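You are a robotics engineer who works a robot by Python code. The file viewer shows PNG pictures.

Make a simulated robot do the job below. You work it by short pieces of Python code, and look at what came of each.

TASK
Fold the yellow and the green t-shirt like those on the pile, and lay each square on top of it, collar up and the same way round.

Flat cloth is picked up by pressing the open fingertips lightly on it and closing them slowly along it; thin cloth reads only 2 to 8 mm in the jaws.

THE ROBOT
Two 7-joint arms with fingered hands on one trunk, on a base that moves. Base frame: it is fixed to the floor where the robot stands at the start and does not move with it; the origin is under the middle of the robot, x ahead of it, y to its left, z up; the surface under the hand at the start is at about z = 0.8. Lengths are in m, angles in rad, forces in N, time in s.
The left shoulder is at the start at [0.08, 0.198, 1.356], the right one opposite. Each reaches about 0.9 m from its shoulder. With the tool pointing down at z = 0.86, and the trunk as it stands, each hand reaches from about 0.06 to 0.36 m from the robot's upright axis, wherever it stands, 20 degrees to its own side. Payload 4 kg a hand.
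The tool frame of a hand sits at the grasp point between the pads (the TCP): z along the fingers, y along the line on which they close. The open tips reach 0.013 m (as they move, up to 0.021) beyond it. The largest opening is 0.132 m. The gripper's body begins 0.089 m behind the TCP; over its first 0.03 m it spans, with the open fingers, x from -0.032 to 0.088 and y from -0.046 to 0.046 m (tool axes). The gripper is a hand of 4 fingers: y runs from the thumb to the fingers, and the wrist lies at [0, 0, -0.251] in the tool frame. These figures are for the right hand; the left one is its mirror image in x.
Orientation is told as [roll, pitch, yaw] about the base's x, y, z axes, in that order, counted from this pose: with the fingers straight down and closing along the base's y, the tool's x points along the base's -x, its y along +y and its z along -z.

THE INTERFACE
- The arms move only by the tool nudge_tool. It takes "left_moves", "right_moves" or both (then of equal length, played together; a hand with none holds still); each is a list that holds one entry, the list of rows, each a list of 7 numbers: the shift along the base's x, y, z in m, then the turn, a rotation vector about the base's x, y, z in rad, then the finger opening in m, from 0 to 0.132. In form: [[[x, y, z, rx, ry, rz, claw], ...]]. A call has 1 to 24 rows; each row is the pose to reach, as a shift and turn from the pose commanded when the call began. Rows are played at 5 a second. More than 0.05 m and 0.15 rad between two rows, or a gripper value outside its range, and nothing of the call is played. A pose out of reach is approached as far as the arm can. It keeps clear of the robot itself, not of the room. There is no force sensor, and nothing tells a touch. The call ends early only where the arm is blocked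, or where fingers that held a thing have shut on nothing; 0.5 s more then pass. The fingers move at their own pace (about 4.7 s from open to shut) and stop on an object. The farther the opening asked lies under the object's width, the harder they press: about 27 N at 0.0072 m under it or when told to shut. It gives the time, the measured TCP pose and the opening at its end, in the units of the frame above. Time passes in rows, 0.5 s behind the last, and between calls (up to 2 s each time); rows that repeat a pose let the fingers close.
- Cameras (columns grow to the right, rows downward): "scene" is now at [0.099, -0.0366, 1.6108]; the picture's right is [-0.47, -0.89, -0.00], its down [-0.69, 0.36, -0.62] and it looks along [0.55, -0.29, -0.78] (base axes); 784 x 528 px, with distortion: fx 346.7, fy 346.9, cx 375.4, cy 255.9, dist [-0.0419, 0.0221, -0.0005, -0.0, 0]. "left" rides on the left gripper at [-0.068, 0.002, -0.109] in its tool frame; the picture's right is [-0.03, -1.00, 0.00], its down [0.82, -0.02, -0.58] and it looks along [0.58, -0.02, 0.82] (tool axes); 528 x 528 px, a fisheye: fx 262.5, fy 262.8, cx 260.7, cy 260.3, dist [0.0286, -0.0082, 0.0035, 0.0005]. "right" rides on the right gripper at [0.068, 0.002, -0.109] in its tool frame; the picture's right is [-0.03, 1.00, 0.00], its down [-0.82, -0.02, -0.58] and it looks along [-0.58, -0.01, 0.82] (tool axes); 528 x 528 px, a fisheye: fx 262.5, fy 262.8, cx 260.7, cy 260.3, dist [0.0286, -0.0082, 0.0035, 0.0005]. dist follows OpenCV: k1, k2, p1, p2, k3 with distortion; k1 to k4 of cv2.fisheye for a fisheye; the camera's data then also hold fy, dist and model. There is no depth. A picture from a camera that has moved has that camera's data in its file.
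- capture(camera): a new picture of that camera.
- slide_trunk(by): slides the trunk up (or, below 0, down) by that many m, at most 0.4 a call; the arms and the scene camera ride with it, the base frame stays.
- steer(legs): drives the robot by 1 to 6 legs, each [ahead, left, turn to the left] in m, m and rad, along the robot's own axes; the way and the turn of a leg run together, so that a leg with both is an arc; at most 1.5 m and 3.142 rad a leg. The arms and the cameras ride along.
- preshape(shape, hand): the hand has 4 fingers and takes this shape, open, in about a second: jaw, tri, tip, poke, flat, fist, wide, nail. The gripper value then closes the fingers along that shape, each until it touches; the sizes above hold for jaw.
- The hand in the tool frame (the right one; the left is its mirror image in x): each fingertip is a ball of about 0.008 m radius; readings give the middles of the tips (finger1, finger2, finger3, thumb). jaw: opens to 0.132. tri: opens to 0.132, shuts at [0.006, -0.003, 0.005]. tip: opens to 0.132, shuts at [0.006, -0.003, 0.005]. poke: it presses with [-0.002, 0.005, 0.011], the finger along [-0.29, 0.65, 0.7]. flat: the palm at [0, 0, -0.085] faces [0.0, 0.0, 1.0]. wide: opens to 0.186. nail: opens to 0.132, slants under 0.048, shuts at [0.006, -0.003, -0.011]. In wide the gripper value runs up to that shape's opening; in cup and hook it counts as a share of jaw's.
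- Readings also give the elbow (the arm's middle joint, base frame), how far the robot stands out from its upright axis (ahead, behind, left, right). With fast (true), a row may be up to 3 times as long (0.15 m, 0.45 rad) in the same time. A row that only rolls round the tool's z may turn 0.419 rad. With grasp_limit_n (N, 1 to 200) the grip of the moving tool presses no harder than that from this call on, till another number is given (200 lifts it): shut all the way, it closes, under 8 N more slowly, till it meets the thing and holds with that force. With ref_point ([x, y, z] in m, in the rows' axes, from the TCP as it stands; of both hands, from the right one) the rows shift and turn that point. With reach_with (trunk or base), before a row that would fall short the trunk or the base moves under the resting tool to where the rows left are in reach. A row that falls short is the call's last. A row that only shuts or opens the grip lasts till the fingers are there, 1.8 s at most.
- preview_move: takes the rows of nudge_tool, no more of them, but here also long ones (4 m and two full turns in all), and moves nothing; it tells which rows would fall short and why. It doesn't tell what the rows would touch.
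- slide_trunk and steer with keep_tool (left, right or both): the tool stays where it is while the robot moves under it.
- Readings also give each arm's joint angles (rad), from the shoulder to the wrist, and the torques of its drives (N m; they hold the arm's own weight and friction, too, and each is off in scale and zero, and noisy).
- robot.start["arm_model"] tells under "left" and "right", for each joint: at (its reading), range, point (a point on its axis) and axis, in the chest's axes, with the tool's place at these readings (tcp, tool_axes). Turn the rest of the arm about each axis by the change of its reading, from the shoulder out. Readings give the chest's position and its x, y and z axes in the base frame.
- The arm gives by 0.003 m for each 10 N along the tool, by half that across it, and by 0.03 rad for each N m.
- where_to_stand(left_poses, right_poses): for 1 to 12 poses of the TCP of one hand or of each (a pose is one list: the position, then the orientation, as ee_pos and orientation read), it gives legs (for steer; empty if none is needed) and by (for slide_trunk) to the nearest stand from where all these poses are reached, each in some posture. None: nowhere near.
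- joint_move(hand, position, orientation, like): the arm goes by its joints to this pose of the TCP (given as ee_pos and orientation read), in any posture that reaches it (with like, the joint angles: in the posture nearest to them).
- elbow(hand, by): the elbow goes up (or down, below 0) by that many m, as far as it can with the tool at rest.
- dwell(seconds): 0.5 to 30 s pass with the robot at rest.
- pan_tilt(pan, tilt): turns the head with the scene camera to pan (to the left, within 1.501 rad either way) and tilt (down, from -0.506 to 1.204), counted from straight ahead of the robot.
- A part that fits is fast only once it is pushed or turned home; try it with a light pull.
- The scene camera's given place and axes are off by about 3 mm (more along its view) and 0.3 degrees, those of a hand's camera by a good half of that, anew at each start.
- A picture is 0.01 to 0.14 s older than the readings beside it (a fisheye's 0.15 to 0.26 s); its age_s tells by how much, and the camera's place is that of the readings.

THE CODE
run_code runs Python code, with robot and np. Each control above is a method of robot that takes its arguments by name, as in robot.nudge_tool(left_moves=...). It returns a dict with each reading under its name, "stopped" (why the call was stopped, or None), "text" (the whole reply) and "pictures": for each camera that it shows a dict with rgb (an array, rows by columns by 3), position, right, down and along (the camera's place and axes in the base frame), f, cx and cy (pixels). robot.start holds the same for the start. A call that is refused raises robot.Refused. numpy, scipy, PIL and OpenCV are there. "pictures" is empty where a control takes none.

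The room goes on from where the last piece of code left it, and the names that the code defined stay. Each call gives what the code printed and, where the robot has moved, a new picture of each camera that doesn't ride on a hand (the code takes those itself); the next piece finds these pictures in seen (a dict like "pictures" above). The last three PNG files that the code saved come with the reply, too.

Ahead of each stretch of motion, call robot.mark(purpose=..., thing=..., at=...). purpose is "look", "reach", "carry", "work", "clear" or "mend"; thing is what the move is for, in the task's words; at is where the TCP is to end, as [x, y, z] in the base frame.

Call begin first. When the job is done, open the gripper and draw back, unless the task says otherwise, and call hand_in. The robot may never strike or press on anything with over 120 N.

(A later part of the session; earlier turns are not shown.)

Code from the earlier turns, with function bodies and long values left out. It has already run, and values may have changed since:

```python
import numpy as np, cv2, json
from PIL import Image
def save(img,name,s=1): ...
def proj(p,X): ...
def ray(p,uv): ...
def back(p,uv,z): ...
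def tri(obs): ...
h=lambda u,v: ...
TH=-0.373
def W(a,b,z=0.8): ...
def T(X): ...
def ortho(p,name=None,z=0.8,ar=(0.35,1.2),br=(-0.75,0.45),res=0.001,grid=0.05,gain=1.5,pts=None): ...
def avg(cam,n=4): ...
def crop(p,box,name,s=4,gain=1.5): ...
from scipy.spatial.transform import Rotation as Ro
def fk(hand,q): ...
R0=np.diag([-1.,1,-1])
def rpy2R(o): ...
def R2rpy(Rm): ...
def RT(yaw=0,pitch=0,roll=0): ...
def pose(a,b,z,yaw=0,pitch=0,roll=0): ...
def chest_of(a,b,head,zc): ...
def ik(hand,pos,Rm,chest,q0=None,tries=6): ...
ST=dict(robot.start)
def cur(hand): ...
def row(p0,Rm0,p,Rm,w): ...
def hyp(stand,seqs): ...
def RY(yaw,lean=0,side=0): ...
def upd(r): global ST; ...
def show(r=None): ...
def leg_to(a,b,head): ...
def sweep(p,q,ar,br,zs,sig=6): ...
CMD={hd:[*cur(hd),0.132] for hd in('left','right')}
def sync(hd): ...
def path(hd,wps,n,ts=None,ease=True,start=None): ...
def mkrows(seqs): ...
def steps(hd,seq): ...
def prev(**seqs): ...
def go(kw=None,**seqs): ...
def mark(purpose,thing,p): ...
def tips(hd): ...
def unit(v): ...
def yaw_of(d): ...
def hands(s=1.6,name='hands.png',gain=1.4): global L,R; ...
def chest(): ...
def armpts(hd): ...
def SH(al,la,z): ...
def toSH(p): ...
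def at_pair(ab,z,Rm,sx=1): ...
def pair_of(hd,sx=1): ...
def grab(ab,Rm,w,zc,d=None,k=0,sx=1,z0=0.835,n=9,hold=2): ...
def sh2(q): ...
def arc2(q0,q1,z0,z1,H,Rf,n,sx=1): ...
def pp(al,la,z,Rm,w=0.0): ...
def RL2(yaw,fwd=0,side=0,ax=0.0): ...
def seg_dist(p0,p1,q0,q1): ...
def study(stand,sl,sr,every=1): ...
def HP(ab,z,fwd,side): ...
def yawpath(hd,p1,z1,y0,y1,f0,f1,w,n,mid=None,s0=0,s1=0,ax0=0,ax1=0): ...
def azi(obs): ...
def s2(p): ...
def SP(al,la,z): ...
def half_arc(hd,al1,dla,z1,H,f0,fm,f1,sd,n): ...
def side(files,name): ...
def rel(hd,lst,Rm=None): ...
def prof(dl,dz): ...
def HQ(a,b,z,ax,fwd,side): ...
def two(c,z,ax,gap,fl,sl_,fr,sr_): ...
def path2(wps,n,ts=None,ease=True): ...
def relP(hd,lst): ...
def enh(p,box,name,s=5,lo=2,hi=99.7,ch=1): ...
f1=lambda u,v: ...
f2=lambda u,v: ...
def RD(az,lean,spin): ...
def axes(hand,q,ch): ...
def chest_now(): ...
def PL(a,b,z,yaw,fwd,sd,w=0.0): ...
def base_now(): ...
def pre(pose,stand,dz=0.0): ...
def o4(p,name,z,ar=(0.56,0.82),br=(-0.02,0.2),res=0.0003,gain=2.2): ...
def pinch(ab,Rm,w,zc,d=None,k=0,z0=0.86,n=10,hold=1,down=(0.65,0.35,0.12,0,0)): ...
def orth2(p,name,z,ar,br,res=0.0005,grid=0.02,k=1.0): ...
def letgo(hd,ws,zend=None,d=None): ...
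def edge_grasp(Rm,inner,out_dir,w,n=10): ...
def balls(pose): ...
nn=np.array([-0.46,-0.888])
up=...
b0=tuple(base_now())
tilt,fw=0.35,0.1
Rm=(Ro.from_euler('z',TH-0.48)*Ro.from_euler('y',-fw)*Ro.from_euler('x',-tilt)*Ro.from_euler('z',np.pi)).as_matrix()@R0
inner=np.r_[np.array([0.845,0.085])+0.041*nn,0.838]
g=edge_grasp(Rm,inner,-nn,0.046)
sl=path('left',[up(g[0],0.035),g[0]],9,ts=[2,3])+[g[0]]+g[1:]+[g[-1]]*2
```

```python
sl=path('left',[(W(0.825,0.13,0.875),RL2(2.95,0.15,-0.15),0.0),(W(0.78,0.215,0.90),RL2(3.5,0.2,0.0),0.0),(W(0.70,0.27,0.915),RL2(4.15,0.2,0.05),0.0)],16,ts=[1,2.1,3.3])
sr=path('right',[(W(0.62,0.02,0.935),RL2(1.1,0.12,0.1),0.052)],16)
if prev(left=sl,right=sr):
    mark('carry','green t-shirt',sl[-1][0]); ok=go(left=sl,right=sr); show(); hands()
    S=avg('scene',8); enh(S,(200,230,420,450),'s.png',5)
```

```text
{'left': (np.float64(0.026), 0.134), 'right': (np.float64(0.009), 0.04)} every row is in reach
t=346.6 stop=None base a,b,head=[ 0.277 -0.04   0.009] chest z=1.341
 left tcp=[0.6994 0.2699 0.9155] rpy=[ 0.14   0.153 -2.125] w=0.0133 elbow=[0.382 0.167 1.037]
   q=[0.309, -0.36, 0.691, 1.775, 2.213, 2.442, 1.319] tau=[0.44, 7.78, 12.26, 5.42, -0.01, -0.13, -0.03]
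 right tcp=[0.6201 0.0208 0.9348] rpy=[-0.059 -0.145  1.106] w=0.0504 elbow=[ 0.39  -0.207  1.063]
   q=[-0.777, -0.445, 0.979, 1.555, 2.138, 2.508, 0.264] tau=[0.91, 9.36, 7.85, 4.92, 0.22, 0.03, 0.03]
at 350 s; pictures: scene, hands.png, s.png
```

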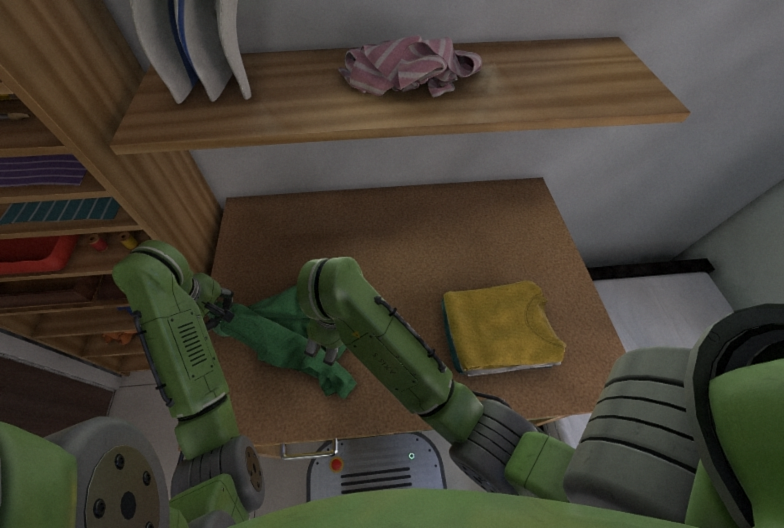

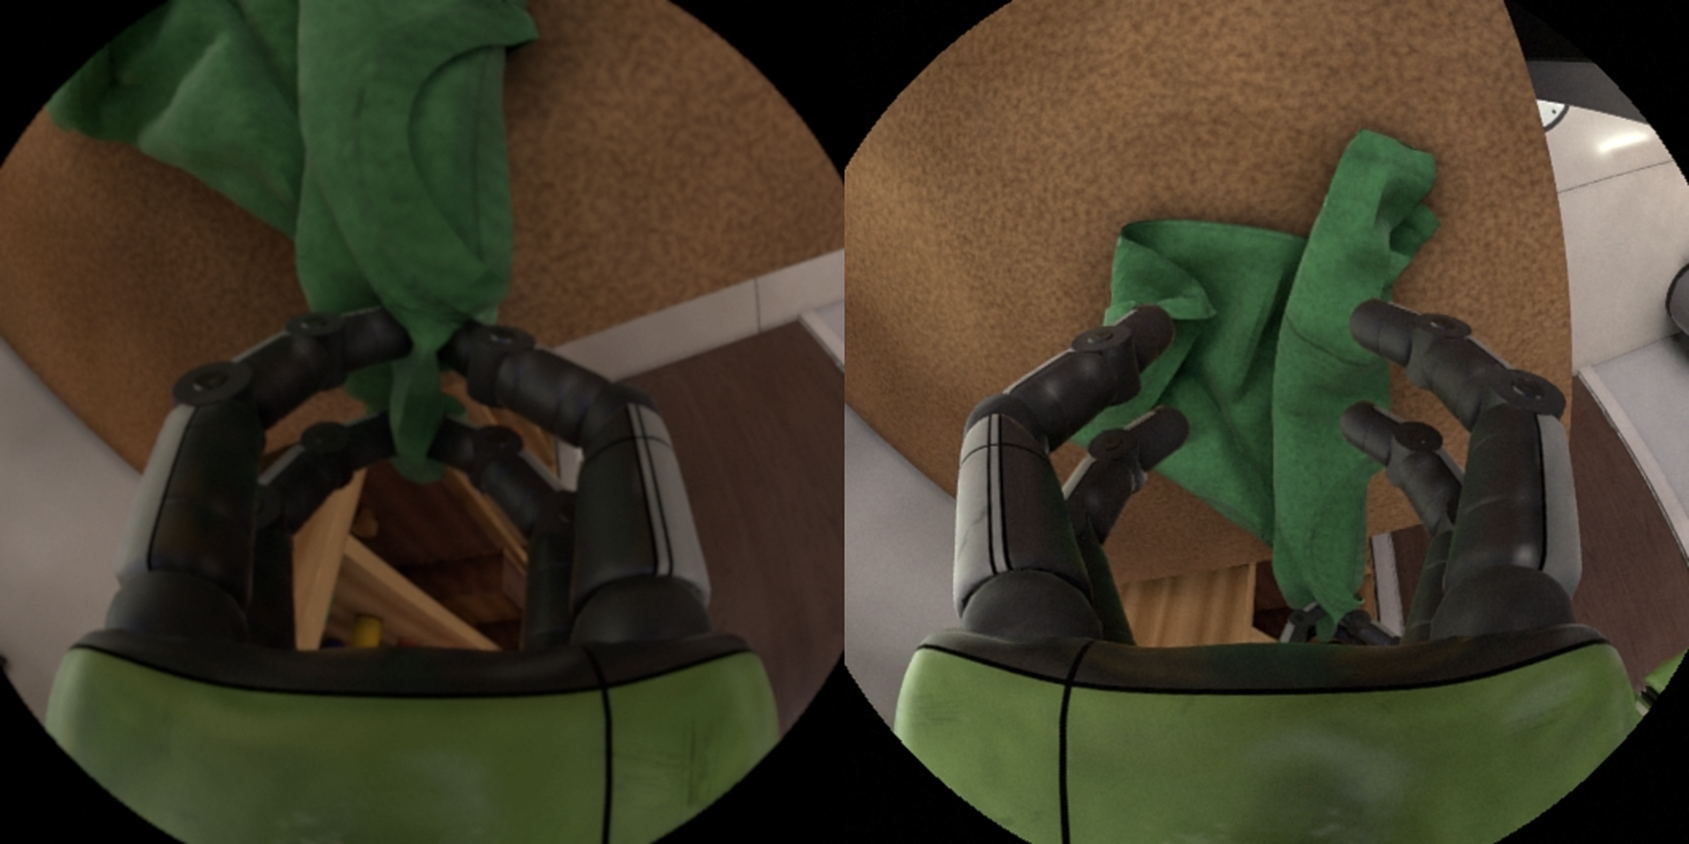

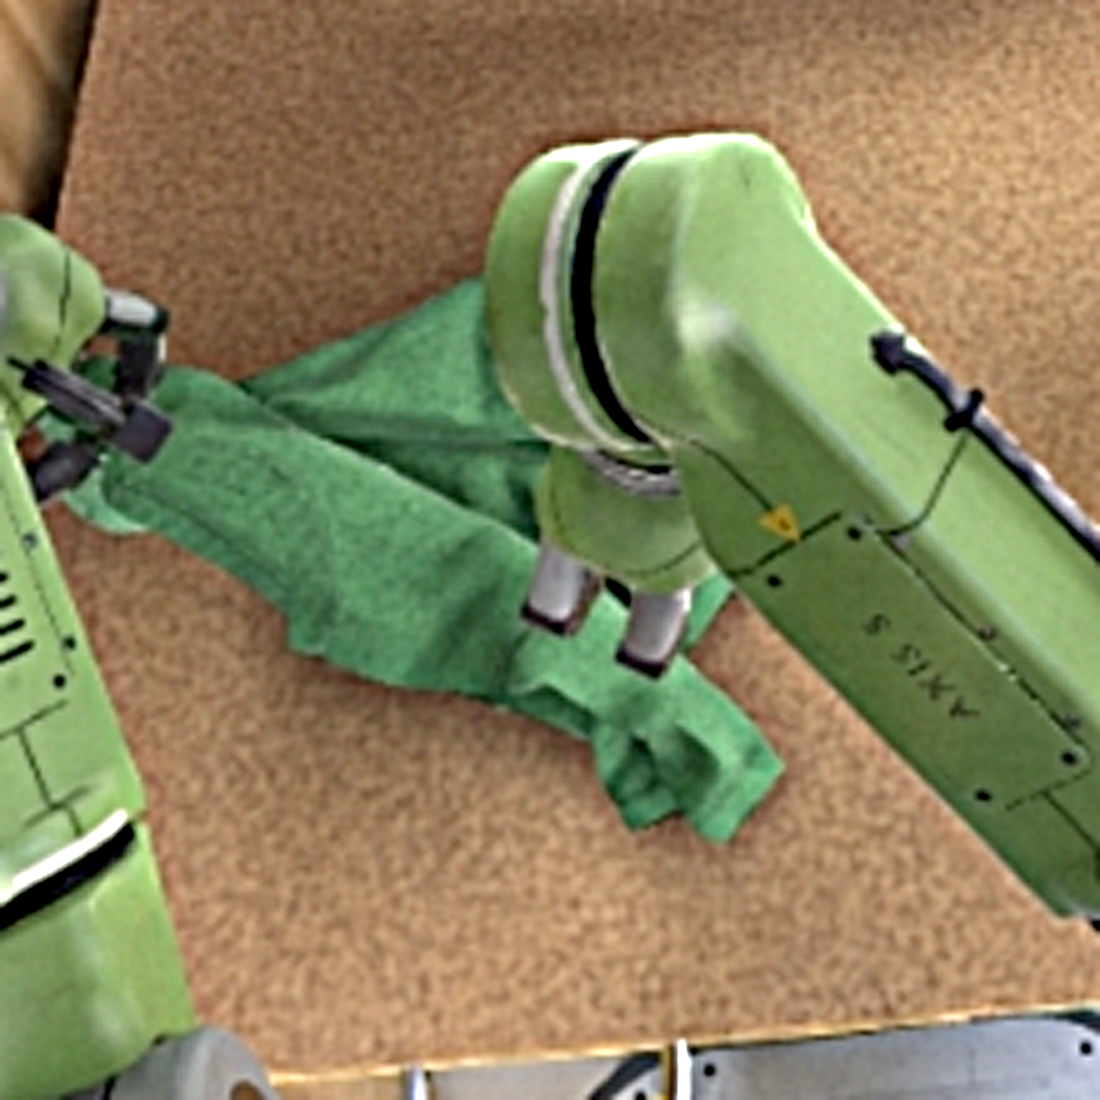

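```python
L=avg('left',8); S=avg('scene',12); R=avg('right',8)
X,e=tri([(L,(536/1.6,38/1.6)),(S,(258.5,359.6))]); print('neck pt',np.round(T(X),3),e)
X,e=tri([(R,((1384-845)/1.6,362/1.6)),(S,(300,370))]); print('shoulder pt',np.round(T(X),3),e)
X,e=tri([(R,((1283-845)/1.6,320/1.6)),(S,(200+560/5,230+560/5))]); print('ridge?',np.round(T(X),3),e)
ar_,br_=(0.52,0.72),(0.0,0.2)
orth2(R,'a.png',0.82,ar_,br_,0.0003); orth2(S,'b.png',0.82,ar_,br_,0.0003); orth2(L,'c.png',0.82,ar_,br_,0.0003); side(['a.png','b.png','c.png'],'ab.png')
for p_ in (R,S,L): print(np.round(T(p_['position']),3))
enh(R,(250,70,400,400),'r.png',4)
```

```text
neck pt [0.615 0.194 0.824] [array([-2.9, -1.3]), array([-0.8,  0.6])]
shoulder pt [0.586 0.098 0.84 ] [array([ 2.9, -2.9]), array([-0.6, -1.7])]
ridge? [0.65  0.077 0.794] [array([-5.3,  4.8]), array([0.7, 3.2])]
[ 0.575 -0.05   1.034]
[ 0.378 -0.046  1.589]
[0.644 0.206 1.014]
at 350 s; pictures: r.png
```

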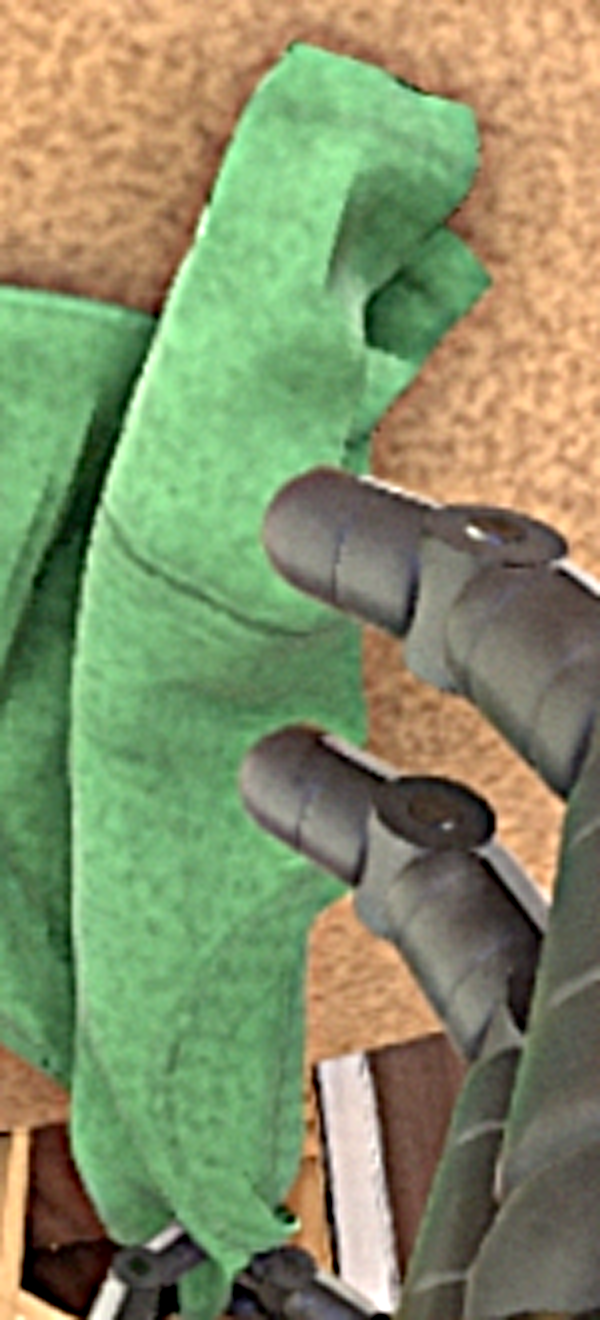

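View /tmp/ab.png

```text
The path /tmp/ab.png does not exist. Please provide a valid path.
```

```python
ar_,br_=(0.52,0.72),(0.02,0.22)
orth2(R,'a1.png',0.82,ar_,br_,0.00033); orth2(S,'b1.png',0.82,ar_,br_,0.00033); orth2(L,'c1.png',0.82,ar_,br_,0.00033)
im=np.hstack([np.array(Image.open(f)) for f in ['a1.png','b1.png','c1.png']])
import os
for f in ['a1.png','b1.png','c1.png']: os.remove(f)
Image.fromarray(im).save('three.png'); print(os.getcwd(), os.listdir('.'))
```

```text
/workdir/runs/start0 ['r3.png', 'now.json', '.link', 'r1.png', 'r.png', '.new', '.mark', 'enh.png', 'ls.png', 'c2.png', 's.png', 'scene.png', 'o4.png', '.shown', 'o1.png', 'l.png', 'hands.png', 'ab.png', 'printed.txt', 'c3.png', 'left.png', 'pics', 'ra.png', 'o.png', 'three.png', 'right.png']
at 350 s; pictures: three.png
```

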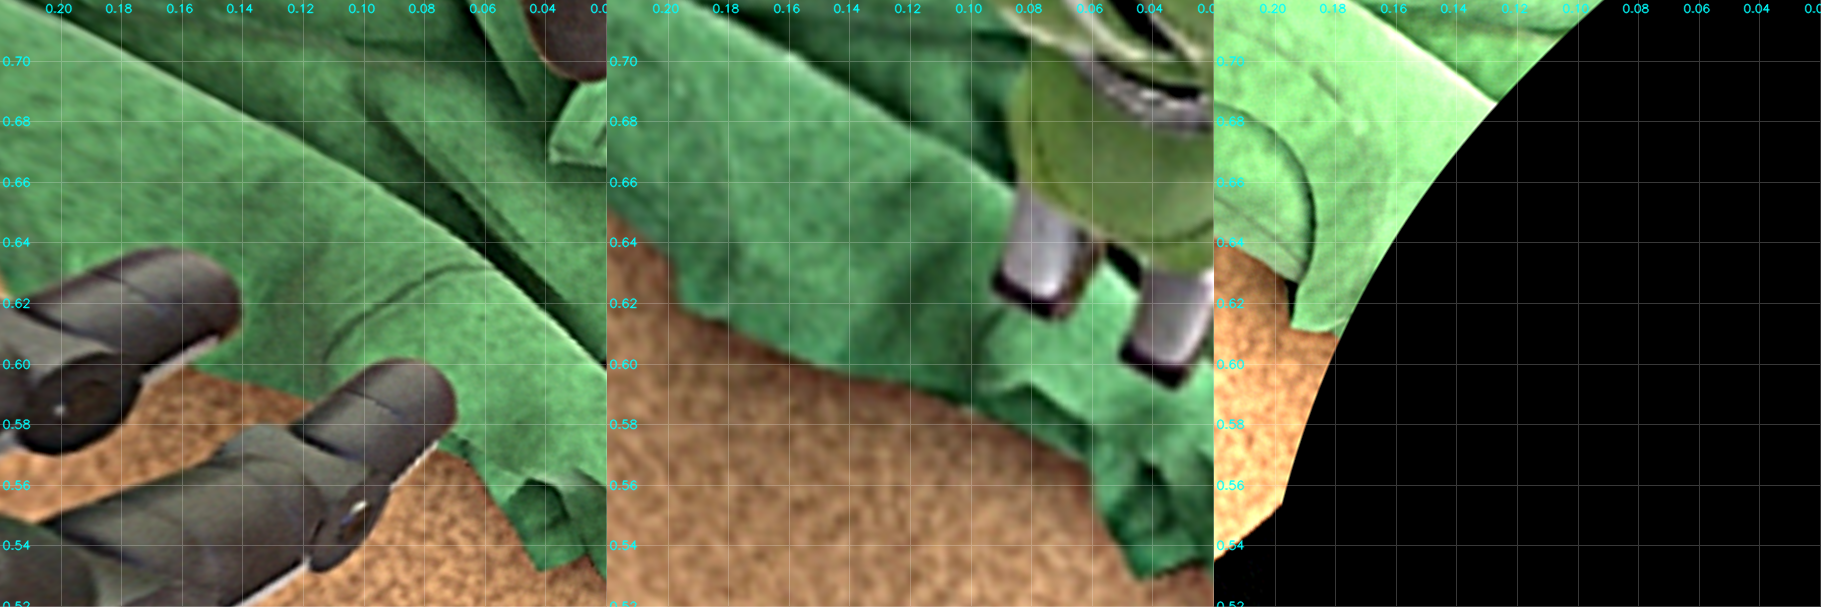

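```python
nn=np.array([0.96,-0.276]); tilt=0.45
Rm=(Ro.from_euler('z',TH+1.29)*Ro.from_euler('y',-0.05)*Ro.from_euler('x',-tilt)).as_matrix()@R0
inner=np.r_[np.array([0.599,0.141])+0.041*nn,0.8415]
g=edge_grasp(Rm,inner,-nn,0.046)
sr=path('right',[up(g[0],0.05),g[0]],11,ts=[2,3])+[g[0]]+g[1:]+[g[-1]]*2
print(balls(g[0]).tolist(),balls(g[-1]).tolist())
study(tuple(base_now())+(1.341,),[tuple(CMD['left'])]*len(sr),sr,5)
if prev(right=sr):
    mark('reach','green t-shirt',g[-1][0]); ok=go(right=sr); show(); print(np.round(tips('right'),3)); hands()
```

```text
[[0.58, 0.129, 0.814], [0.59, 0.164, 0.815], [0.633, 0.112, 0.841], [0.643, 0.147, 0.842]] [[0.618, 0.117, 0.833], [0.628, 0.152, 0.835], [0.632, 0.113, 0.84], [0.642, 0.147, 0.842]]
0 l e=0.000 wrist=[0.65 0.26 1.16] q=[ 0.3 -0.4  0.7  1.8  2.2  2.4  1.3] | r e=0.000 wrist=[0.58 0.02 1.18] q=[-0.8 -0.4  1.   1.5  2.1  2.5  0.3] gap 0.206
5 l e=0.000 wrist=[0.65 0.26 1.16] q=[ 0.3 -0.4  0.7  1.8  2.2  2.4  1.3] | r e=0.000 wrist=[0.51 0.15 1.13] q=[-1.2 -0.1  0.7  1.3  2.   2.2  0.6] gap 0.066
10 l e=0.000 wrist=[0.65 0.26 1.16] q=[ 0.3 -0.4  0.7  1.8  2.2  2.4  1.3] | r e=0.000 wrist=[0.5  0.16 1.06] q=[-1.2 -0.   0.6  1.2  2.   2.   0.8] gap 0.054
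15 l e=0.000 wrist=[0.65 0.26 1.16] q=[ 0.3 -0.4  0.7  1.8  2.2  2.4  1.3] | r e=0.000 wrist=[0.51 0.16 1.06] q=[-1.2 -0.   0.6  1.2  2.   2.   0.8] gap 0.057
20 l e=0.000 wrist=[0.65 0.26 1.16] q=[ 0.3 -0.4  0.7  1.8  2.2  2.4  1.3] | r e=0.000 wrist=[0.52 0.15 1.07] q=[-1.2 -0.   0.6  1.2  2.   2.   0.8] gap 0.063
{'right': (np.float64(0.024), 0.074)} right hand would fall short: row 6, 7, 8, 9, 10, 11, 12, 13, 14, 15, 16, 17, 18, 19, 20, 21, 22, 23, 24 (row 6: the arm would meet the other arm; short by 0.004 m and 0.017 rad; the last pose is in reach with the trunk moved by -0.1 m; with reach_with the robot looks for a place from which the rows are in reach)
at 350 s; pictures: scene
```

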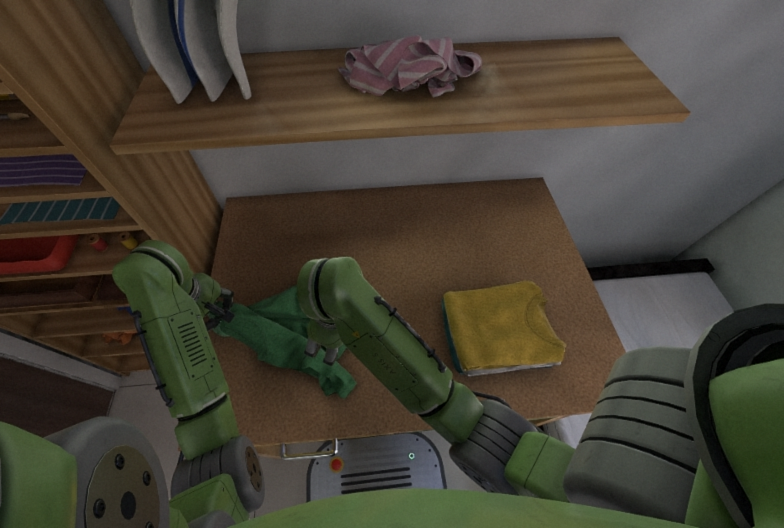

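```python
stand=(0.11,0.03,0.0)
Rm=(Ro.from_euler('z',TH+1.29)*Ro.from_euler('y',-0.15)*Ro.from_euler('x',-tilt)).as_matrix()@R0
g=edge_grasp(Rm,inner,-nn,0.046)
print(balls(g[0]).tolist(),balls(g[-1]).tolist())
lp=(CMD['left'][0],RL2(4.2,0.25,-0.25),0.0)
study(stand+(1.341,),[lp]*3,[up(g[0],0.05),g[0],g[-1]])
mark('reach','green t-shirt',g[-1][0])
r=upd(robot.steer(legs=[leg_to(*stand)],keep_tool='both')); print(r['stopped'])
sync('left'); sync('right'); show()
S=avg('scene',8); R=avg('right',6)
orth2(R,'a1.png',0.82,ar_,br_,0.00033); orth2(S,'b1.png',0.82,ar_,br_,0.00033); side(['a1.png','b1.png'],'three.png')
```

```text
[[0.581, 0.132, 0.812], [0.591, 0.166, 0.818], [0.633, 0.113, 0.839], [0.643, 0.147, 0.844]] [[0.618, 0.118, 0.831], [0.628, 0.152, 0.836], [0.632, 0.113, 0.838], [0.642, 0.147, 0.843]]
0 l e=0.000 wrist=[0.64 0.33 1.15] q=[0.2 0.2 0.4 1.3 2.7 2.2 1.7] | r e=0.000 wrist=[0.5  0.14 1.11] q=[-0.8 -0.   0.6  1.2  2.3  1.8  0.5] gap 0.158
1 l e=0.000 wrist=[0.64 0.33 1.15] q=[0.2 0.2 0.4 1.3 2.7 2.2 1.7] | r e=0.000 wrist=[0.5  0.14 1.06] q=[-0.8  0.   0.5  1.2  2.3  1.6  0.6] gap 0.163
2 l e=0.000 wrist=[0.64 0.33 1.15] q=[0.2 0.2 0.4 1.3 2.7 2.2 1.7] | r e=0.000 wrist=[0.51 0.13 1.07] q=[-0.7  0.1  0.5  1.1  2.3  1.6  0.6] gap 0.172
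None
t=354.6 stop=None base a,b,head=[ 0.108  0.024 -0.001] chest z=1.341
 left tcp=[0.6985 0.2695 0.9142] rpy=[ 0.147  0.148 -2.126] w=0.0133 elbow=[0.353 0.237 1.067]
   q=[0.066, 0.209, 0.459, 1.333, 2.302, 2.248, 1.686] tau=[1.1, 14.01, 14.14, 5.83, -0.06, -0.16, -0.05]
 right tcp=[0.6184 0.0204 0.9346] rpy=[-0.061 -0.147  1.104] w=0.0504 elbow=[ 0.316 -0.117  1.084]
   q=[-0.389, -0.045, 0.862, 1.204, 2.299, 2.375, -0.012] tau=[0.24, 15.7, 9.27, 4.62, 0.12, 0.18, 0.02]
at 358 s; pictures: scene, three.png
```

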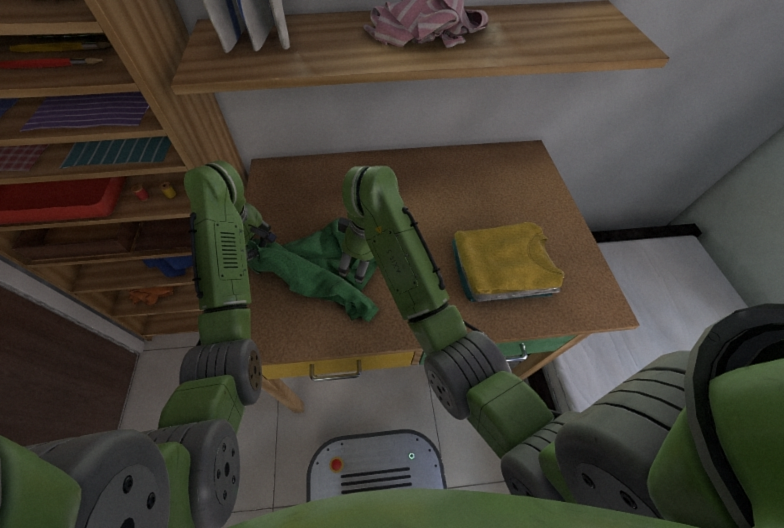

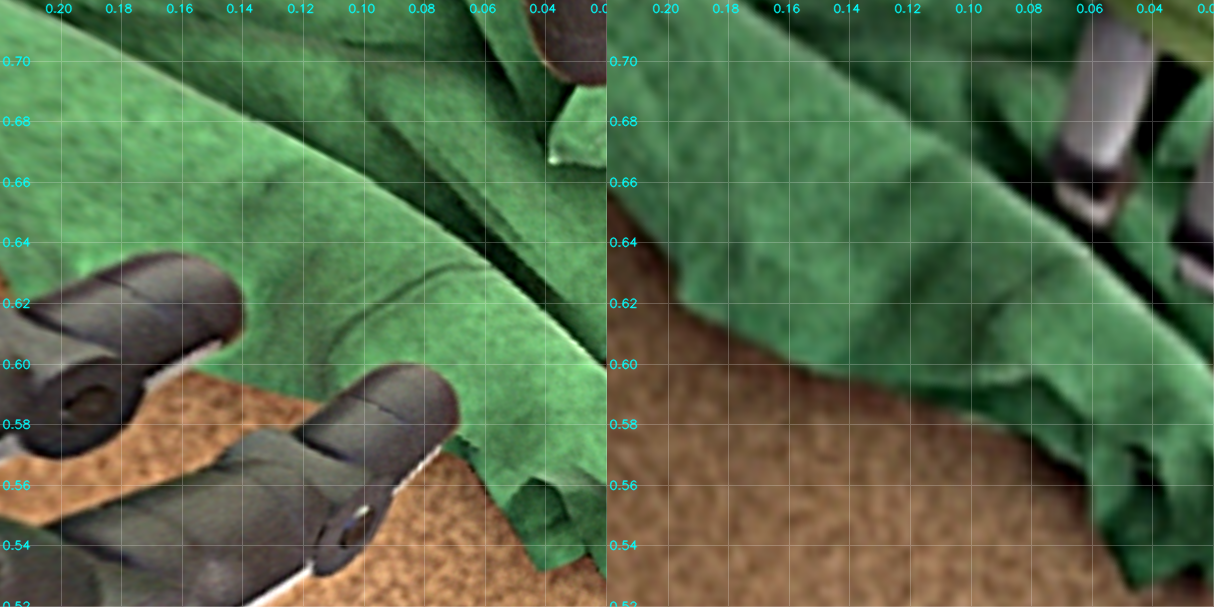

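```python
Rm=(Ro.from_euler('z',TH+1.29)*Ro.from_euler('y',-0.03)*Ro.from_euler('x',-tilt)).as_matrix()@R0
inner=np.r_[np.array([0.598,0.145])+0.041*nn,0.842]
g=edge_grasp(Rm,inner,-nn,0.046)
sr=path('right',[up(g[0],0.05),g[0]],11,ts=[2,3])+[g[0]]+g[1:]+[g[-1]]*2
lp=(CMD['left'][0],RL2(4.2,0.22,-0.28),0.0)
sl=path('left',[lp],6); sl+=[sl[-1]]*(len(sr)-len(sl))
print(balls(g[0]).tolist(),balls(g[-1]).tolist())
if prev(left=sl,right=sr):
    ok=go(left=sl,right=sr); show(); print(np.round(tips('right'),3)); hands()
```

```text
[[0.579, 0.133, 0.815], [0.589, 0.167, 0.816], [0.632, 0.116, 0.841], [0.642, 0.151, 0.843]] [[0.617, 0.121, 0.834], [0.627, 0.156, 0.835], [0.631, 0.117, 0.841], [0.641, 0.151, 0.842]]
{'left': (np.float64(0.0), 0.07), 'right': (np.float64(0.025), 0.075)} every row is in reach
t=363.0 stop=None base a,b,head=[ 0.108  0.024 -0.001] chest z=1.341
 left tcp=[0.6982 0.2703 0.9147] rpy=[ 0.33  -0.133 -2.102] w=0.0131 elbow=[0.354 0.266 1.067]
   q=[0.239, 0.255, 0.401, 1.312, 2.658, 2.26, 1.679] tau=[1.0, 14.86, 13.64, 5.7, 0.45, 0.04, 0.03]
 right tcp=[0.6257 0.1378 0.8424] rpy=[-0.447 -0.028  1.291] w=0.0147 elbow=[ 0.3   -0.056  1.064]
   q=[-0.784, 0.176, 0.473, 1.061, 2.217, 1.765, 0.522] tau=[0.71, 19.47, 8.85, 5.04, -0.34, -0.21, -0.05]

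[[0.617 0.122 0.839]
 [0.625 0.157 0.838]
 [0.639 0.153 0.845]
 [0.63  0.118 0.844]]
at 365 s; pictures: scene, hands.png
```

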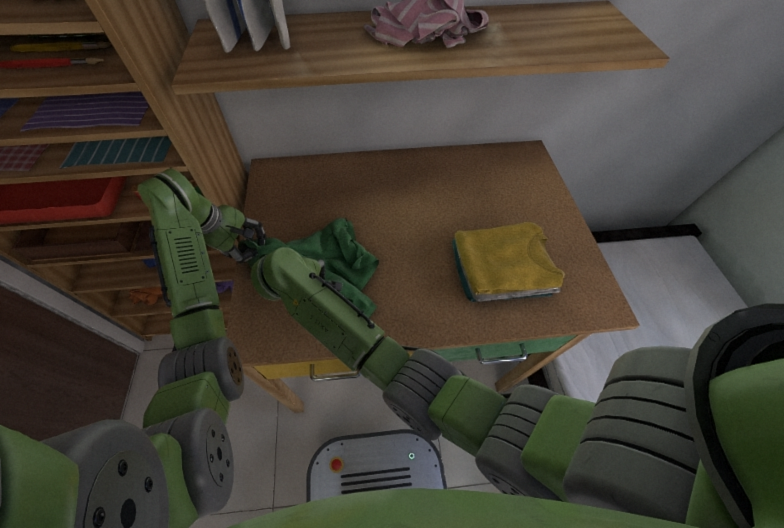

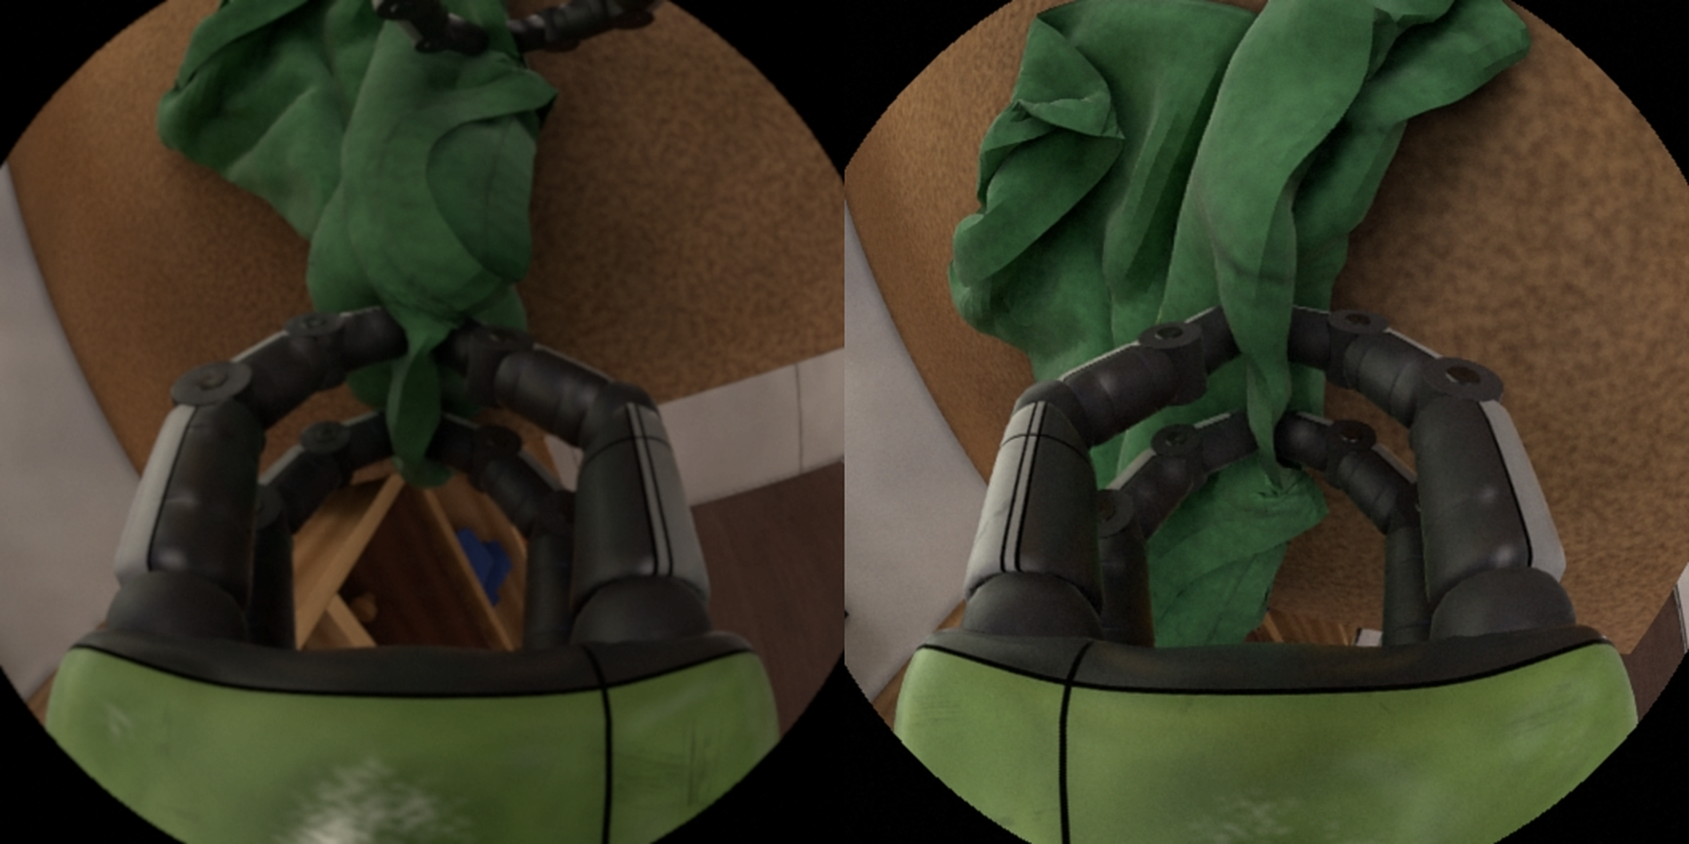

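```python
def HS(hd,a,bc,z,fwd,slope=0.3,curl=0.0,gap=0.172):
    s_=1 if hd=='left' else -1
    Rm=(Ro.from_euler('z',TH+s_*curl)*Ro.from_euler('x',-s_*slope)*Ro.from_euler('y',-fwd)*Ro.from_euler('z',np.pi+s_*np.pi/2)).as_matrix()@R0
    return (W(a,bc+s_*gap/2,z),Rm,0.0)
def HS2(*a,**k): return HS('left',*a,**k),HS('right',*a,**k)
for zc_ in(1.341,1.42):
    w=[HS2(0.64,0.15,1.0,0.45),HS2(0.63,0.11,1.15,0.75),HS2(0.63,0.07,1.31,1.05),HS2(0.63,0.07,1.31,1.2)]
    print(zc_); study((0.108,0.024,0,zc_),[x[0] for x in w],[x[1] for x in w])
w=[HS2(0.42,0.04,1.29,1.05),HS2(0.55,0.04,1.19,0.95),HS2(0.64,0.04,1.12,0.85)]
study((-0.10,0.0,0,1.341),[x[0] for x in w],[x[1] for x in w])
w=[HS2(0.64,0.04,1.12,0.85),HS2(0.78,0.04,0.99,0.6,0.2,0.1),HS2(0.88,0.04,0.88,0.45,0.1,0.2),HS2(0.92,0.04,0.825,0.35,0.0,0.3)]
study((0.23,-0.02,0,1.341),[x[0] for x in w],[x[1] for x in w])
```

```text
1.341
0 l e=0.000 wrist=[0.53 0.3  1.22] q=[ 0.2 -0.   0.5  1.8  2.6  2.4  2.3] | r e=0.000 wrist=[ 0.53 -0.    1.22] q=[-0.5 -0.1  0.8  1.5  2.5  2.  -0.1] gap 0.199
1 l e=0.000 wrist=[0.46 0.25 1.33] q=[ 0.1 -0.1  0.8  2.1  2.4  2.5  2.4] | r e=0.000 wrist=[ 0.46 -0.03  1.33] q=[-0.5 -0.3  1.1  1.7  2.2  2.2 -0.2] gap 0.194
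2 l e=0.000 wrist=[0.41 0.19 1.43] q=[-0.1 -0.   1.1  2.   2.1  2.6  2.4] | r e=0.000 wrist=[ 0.41 -0.05  1.43] q=[-0.5 -0.2  1.4  1.7  2.   2.3 -0.4] gap 0.187
3 l e=0.000 wrist=[0.4  0.18 1.4 ] q=[-0.2 -0.   0.9  2.2  2.2  2.3  2.6] | r e=0.000 wrist=[ 0.4  -0.04  1.4 ] q=[-0.6 -0.2  1.2  1.9  2.1  2.  -0.2] gap 0.183
1.42
0 l e=0.000 wrist=[0.53 0.3  1.22] q=[ 0.2 -0.1  0.4  1.8  2.8  2.   2.4] | r e=0.000 wrist=[ 0.53 -0.    1.22] q=[-0.5 -0.1  0.6  1.5  2.6  1.8 -0. ] gap 0.199
1 l e=0.000 wrist=[0.46 0.25 1.33] q=[ 0.1 -0.2  0.6  2.1  2.7  2.1  2.6] | r e=0.000 wrist=[ 0.46 -0.03  1.33] q=[-0.5 -0.3  0.9  1.8  2.4  1.9 -0.1] gap 0.194
2 l e=0.000 wrist=[0.41 0.19 1.43] q=[-0.1 -0.1  0.8  2.2  2.4  2.2  2.7] | r e=0.000 wrist=[ 0.41 -0.05  1.43] q=[-0.5 -0.3  1.1  1.9  2.2  2.  -0.2] gap 0.187
3 l e=0.000 wrist=[0.4  0.18 1.4 ] q=[-0.2 -0.2  0.7  2.3  2.4  1.9  2.9] | r e=0.000 wrist=[ 0.4  -0.04  1.4 ] q=[-0.6 -0.4  1.   2.   2.2  1.8 -0. ] gap 0.183
0 l e=0.000 wrist=[0.2  0.16 1.41] q=[-0.2  0.   0.9  2.1  2.1  2.6  2.4] | r e=0.000 wrist=[ 0.2  -0.08  1.41] q=[-0.5 -0.3  1.4  1.7  2.1  2.2 -0.3] gap 0.187
1 l e=0.000 wrist=[0.35 0.17 1.33] q=[-0.1  0.2  0.6  1.8  2.6  2.   2.8] | r e=0.000 wrist=[ 0.35 -0.09  1.33] q=[-0.3  0.   1.   1.5  2.5  1.8 -0.1] gap 0.189
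2 l e=0.000 wrist=[0.45 0.18 1.28] q=[-0.   0.5  0.4  1.5  2.8  1.7  2.9] | r e=0.000 wrist=[ 0.45 -0.1   1.28] q=[-0.2  0.3  0.8  1.1  2.7  1.6 -0.1] gap 0.192
0 l e=0.000 wrist=[0.45 0.18 1.28] q=[-0.  -0.6  0.6  2.5  2.6  2.1  2.7] | r e=0.000 wrist=[ 0.45 -0.1   1.28] q=[-0.7 -0.7  0.9  2.2  2.1  2.  -0. ] gap 0.192
1 l e=0.000 wrist=[0.63 0.15 1.19] q=[-0.1 -0.1  0.5  1.9  2.5  2.   2.7] | r e=0.000 wrist=[ 0.63 -0.07  1.19] q=[-0.4 -0.2  0.7  1.7  2.4  1.9 -0.1] gap 0.183
2 l e=0.000 wrist=[0.77 0.13 1.11] q=[-0.1  0.3  0.2  1.4  2.6  1.7  3. ] | r e=0.000 wrist=[ 0.77 -0.05  1.11] q=[-0.4  0.3  0.4  1.1  2.5  1.6  0.1] gap 0.172
3 l e=0.031 wrist=[0.84 0.13 1.07] q=[-0.1  0.7 -0.2  1.2  2.6  1.6  3. ] | r e=0.000 wrist=[ 0.84 -0.02  1.06] q=[-0.4  0.8  0.1  0.6  2.5  1.4  0.3] gap 0.146
at 365 s; pictures: none, as the robot has not moved
```

```python
w=[HS2(0.65,0.17,0.99,0.45,0.25,0.0,gap=0.17),HS2(0.635,0.12,1.15,0.78,0.3,0.05),HS2(0.63,0.07,1.315,1.1,0.3,0.08,gap=0.176)]
sl,sr=path2(w,20,ts=[1,2,3.1])
print(np.round([np.linalg.norm(a_[0]-b_[0]) for a_,b_ in zip(sl,sr)],3))
if prev(left=sl,right=sr):
    mark('carry','green t-shirt',sr[-1][0]); ok=go(left=sl,right=sr); show(); hands()
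    S=avg('scene',8); enh(S,(200,40,460,340),'s.png',4)
```

```text
[0.163 0.16  0.159 0.159 0.161 0.164 0.169 0.173 0.175 0.174 0.173 0.172
 0.172 0.173 0.174 0.174 0.175 0.175 0.176 0.176]
{'left': (np.float64(0.037), 0.105), 'right': (np.float64(0.034), 0.07)} every row is in reach
t=371.3 stop=None base a,b,head=[ 0.108  0.024 -0.001] chest z=1.341
 left tcp=[0.6297 0.1583 1.3156] rpy=[ 1.103 -0.304 -1.496] w=0.0123 elbow=[0.346 0.188 1.122]
   q=[-0.234, 0.003, 1.056, 2.016, 1.974, 2.543, 2.473] tau=[1.09, 10.28, 11.05, 2.11, 0.13, -0.64, 0.08]
 right tcp=[ 0.6302 -0.018   1.3155] rpy=[-1.098 -0.3    1.494] w=0.0133 elbow=[ 0.304 -0.097  1.141]
   q=[-0.557, -0.182, 1.337, 1.717, 1.904, 2.227, -0.33] tau=[0.85, 13.15, 7.72, 1.76, 0.0, -0.76, 0.05]
at 373 s; pictures: scene, hands.png, s.png
```

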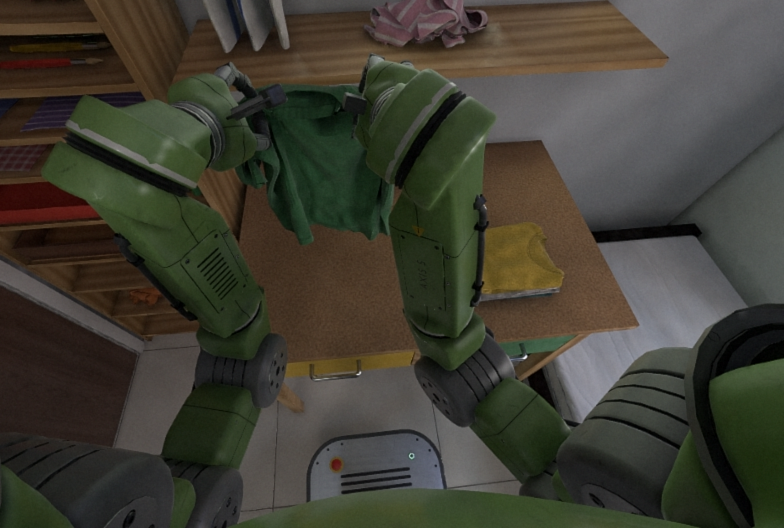

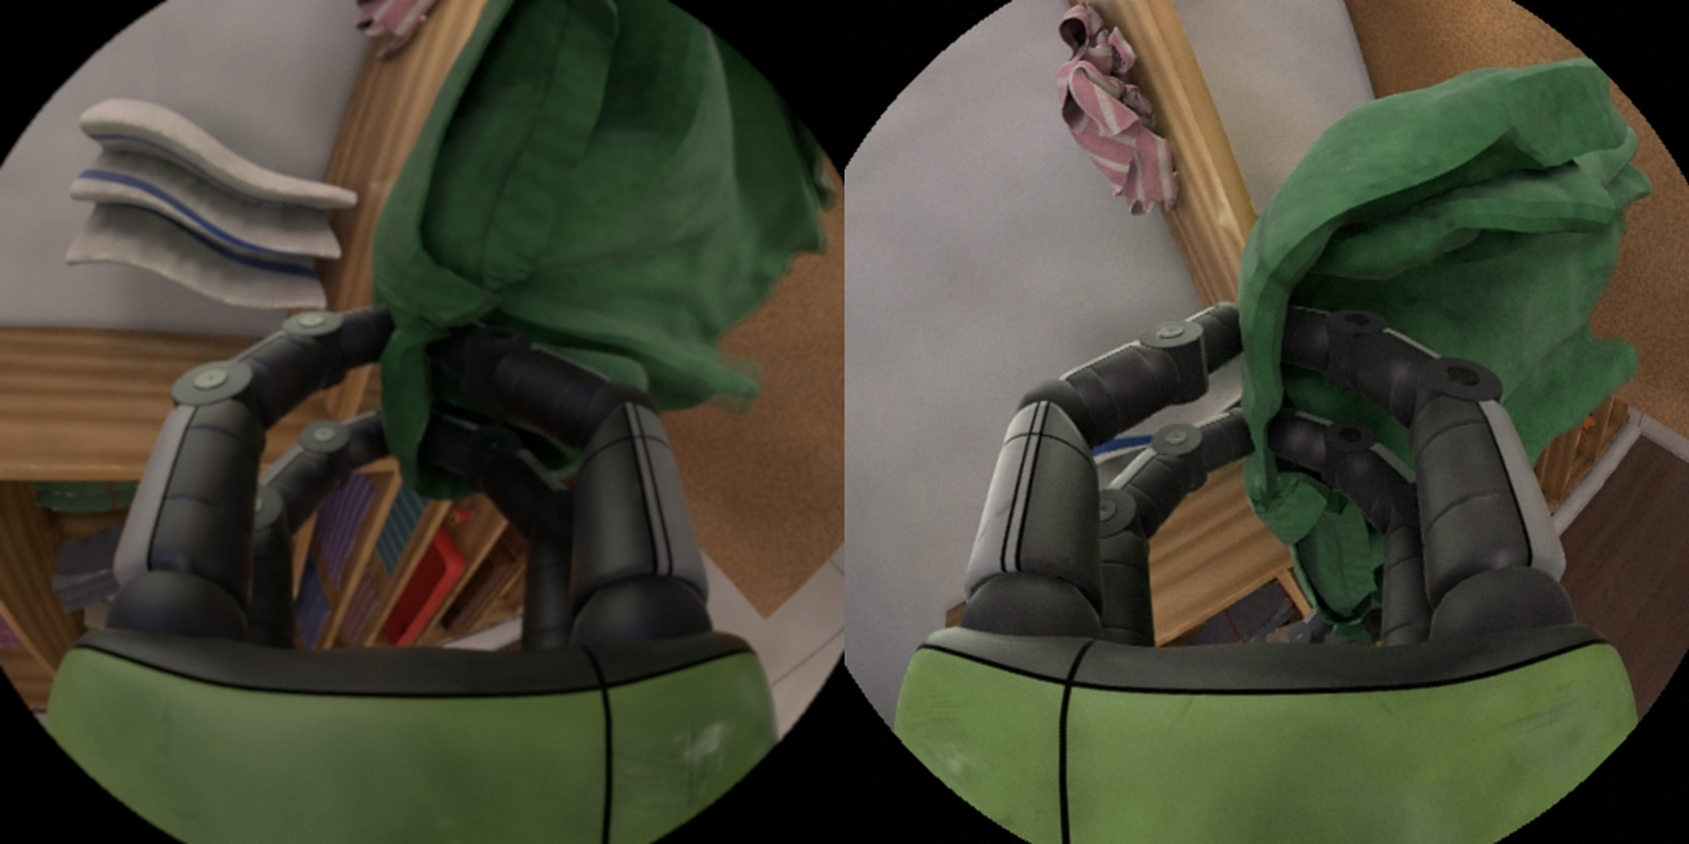

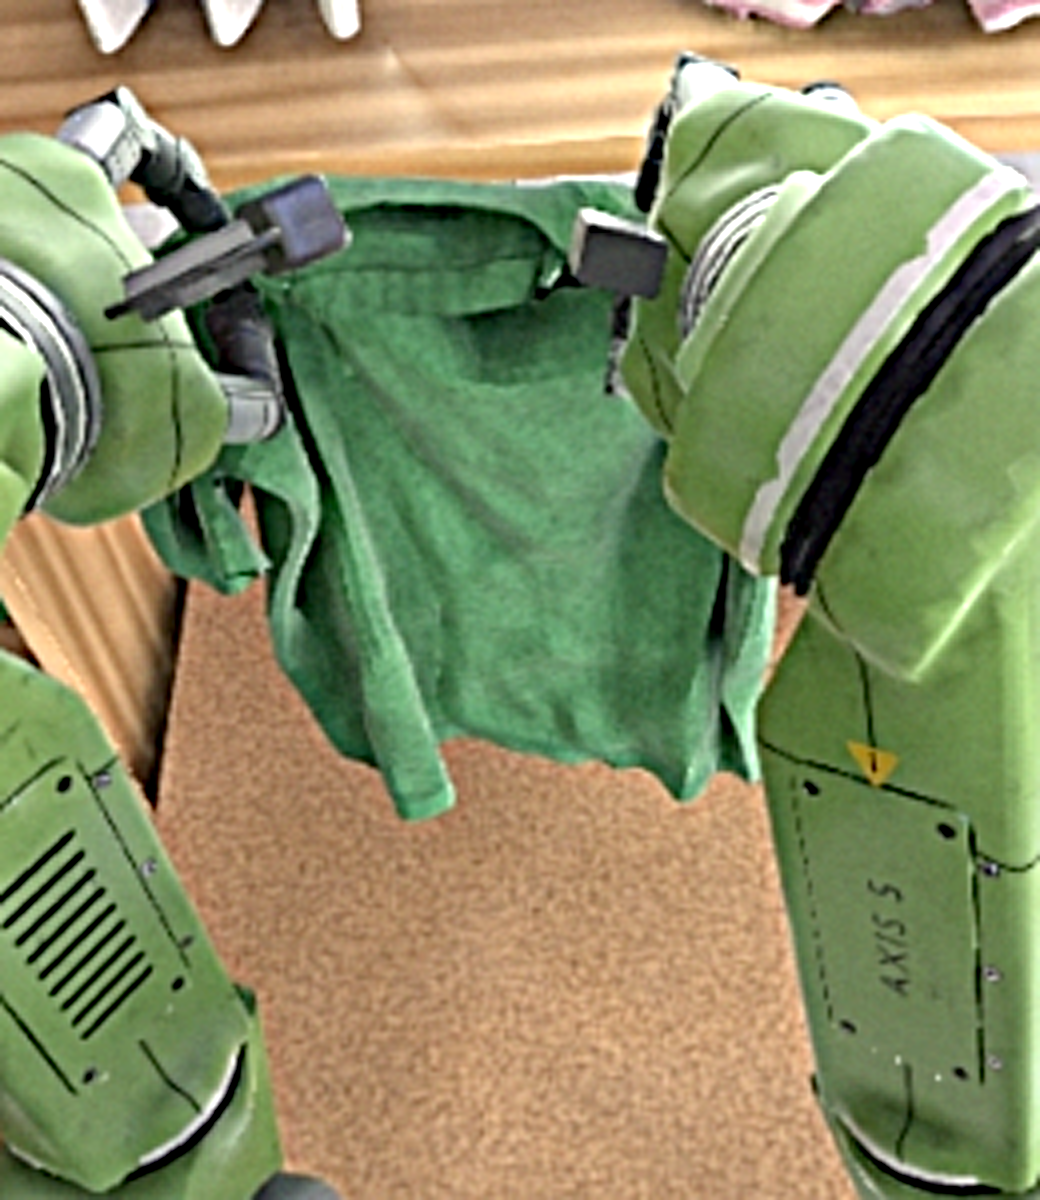

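```python
S=avg('scene',12); L=avg('left',8); R=avg('right',8)
for uv in [(306,244),(315,225),(340,229),(371,240),(388,235),(285,228),(258,188)]:
    d=ray(S,uv)[0]; o=T(S['position']); dd=T(d)
    print(uv,[np.round(o+dd*(a-o[0])/dd[0],3).tolist() for a in (0.60,0.64,0.68)])
enh(L,(330,0,528,280),'l.png',4); enh(R,(330,20,528,300),'r.png',4); side(['l.png','r.png'],'lr.png')
enh(S,(230,140,400,260),'s.png',8)
```

```text
(306, 244) [[0.6, 0.118, 1.037], [0.64, 0.128, 0.981], [0.68, 0.138, 0.924]]
(315, 225) [[0.6, 0.092, 1.094], [0.64, 0.1, 1.043], [0.68, 0.107, 0.992]]
(340, 229) [[0.6, 0.049, 1.076], [0.64, 0.052, 1.024], [0.68, 0.054, 0.971]]
(371, 240) [[0.6, -0.008, 1.033], [0.64, -0.011, 0.976], [0.68, -0.014, 0.919]]
(388, 235) [[0.6, -0.041, 1.045], [0.64, -0.048, 0.99], [0.68, -0.054, 0.934]]
(285, 228) [[0.6, 0.146, 1.092], [0.64, 0.159, 1.041], [0.68, 0.172, 0.99]]
(258, 188) [[0.6, 0.165, 1.196], [0.64, 0.18, 1.156], [0.68, 0.195, 1.116]]
at 373 s; pictures: lr.png, s.png
```

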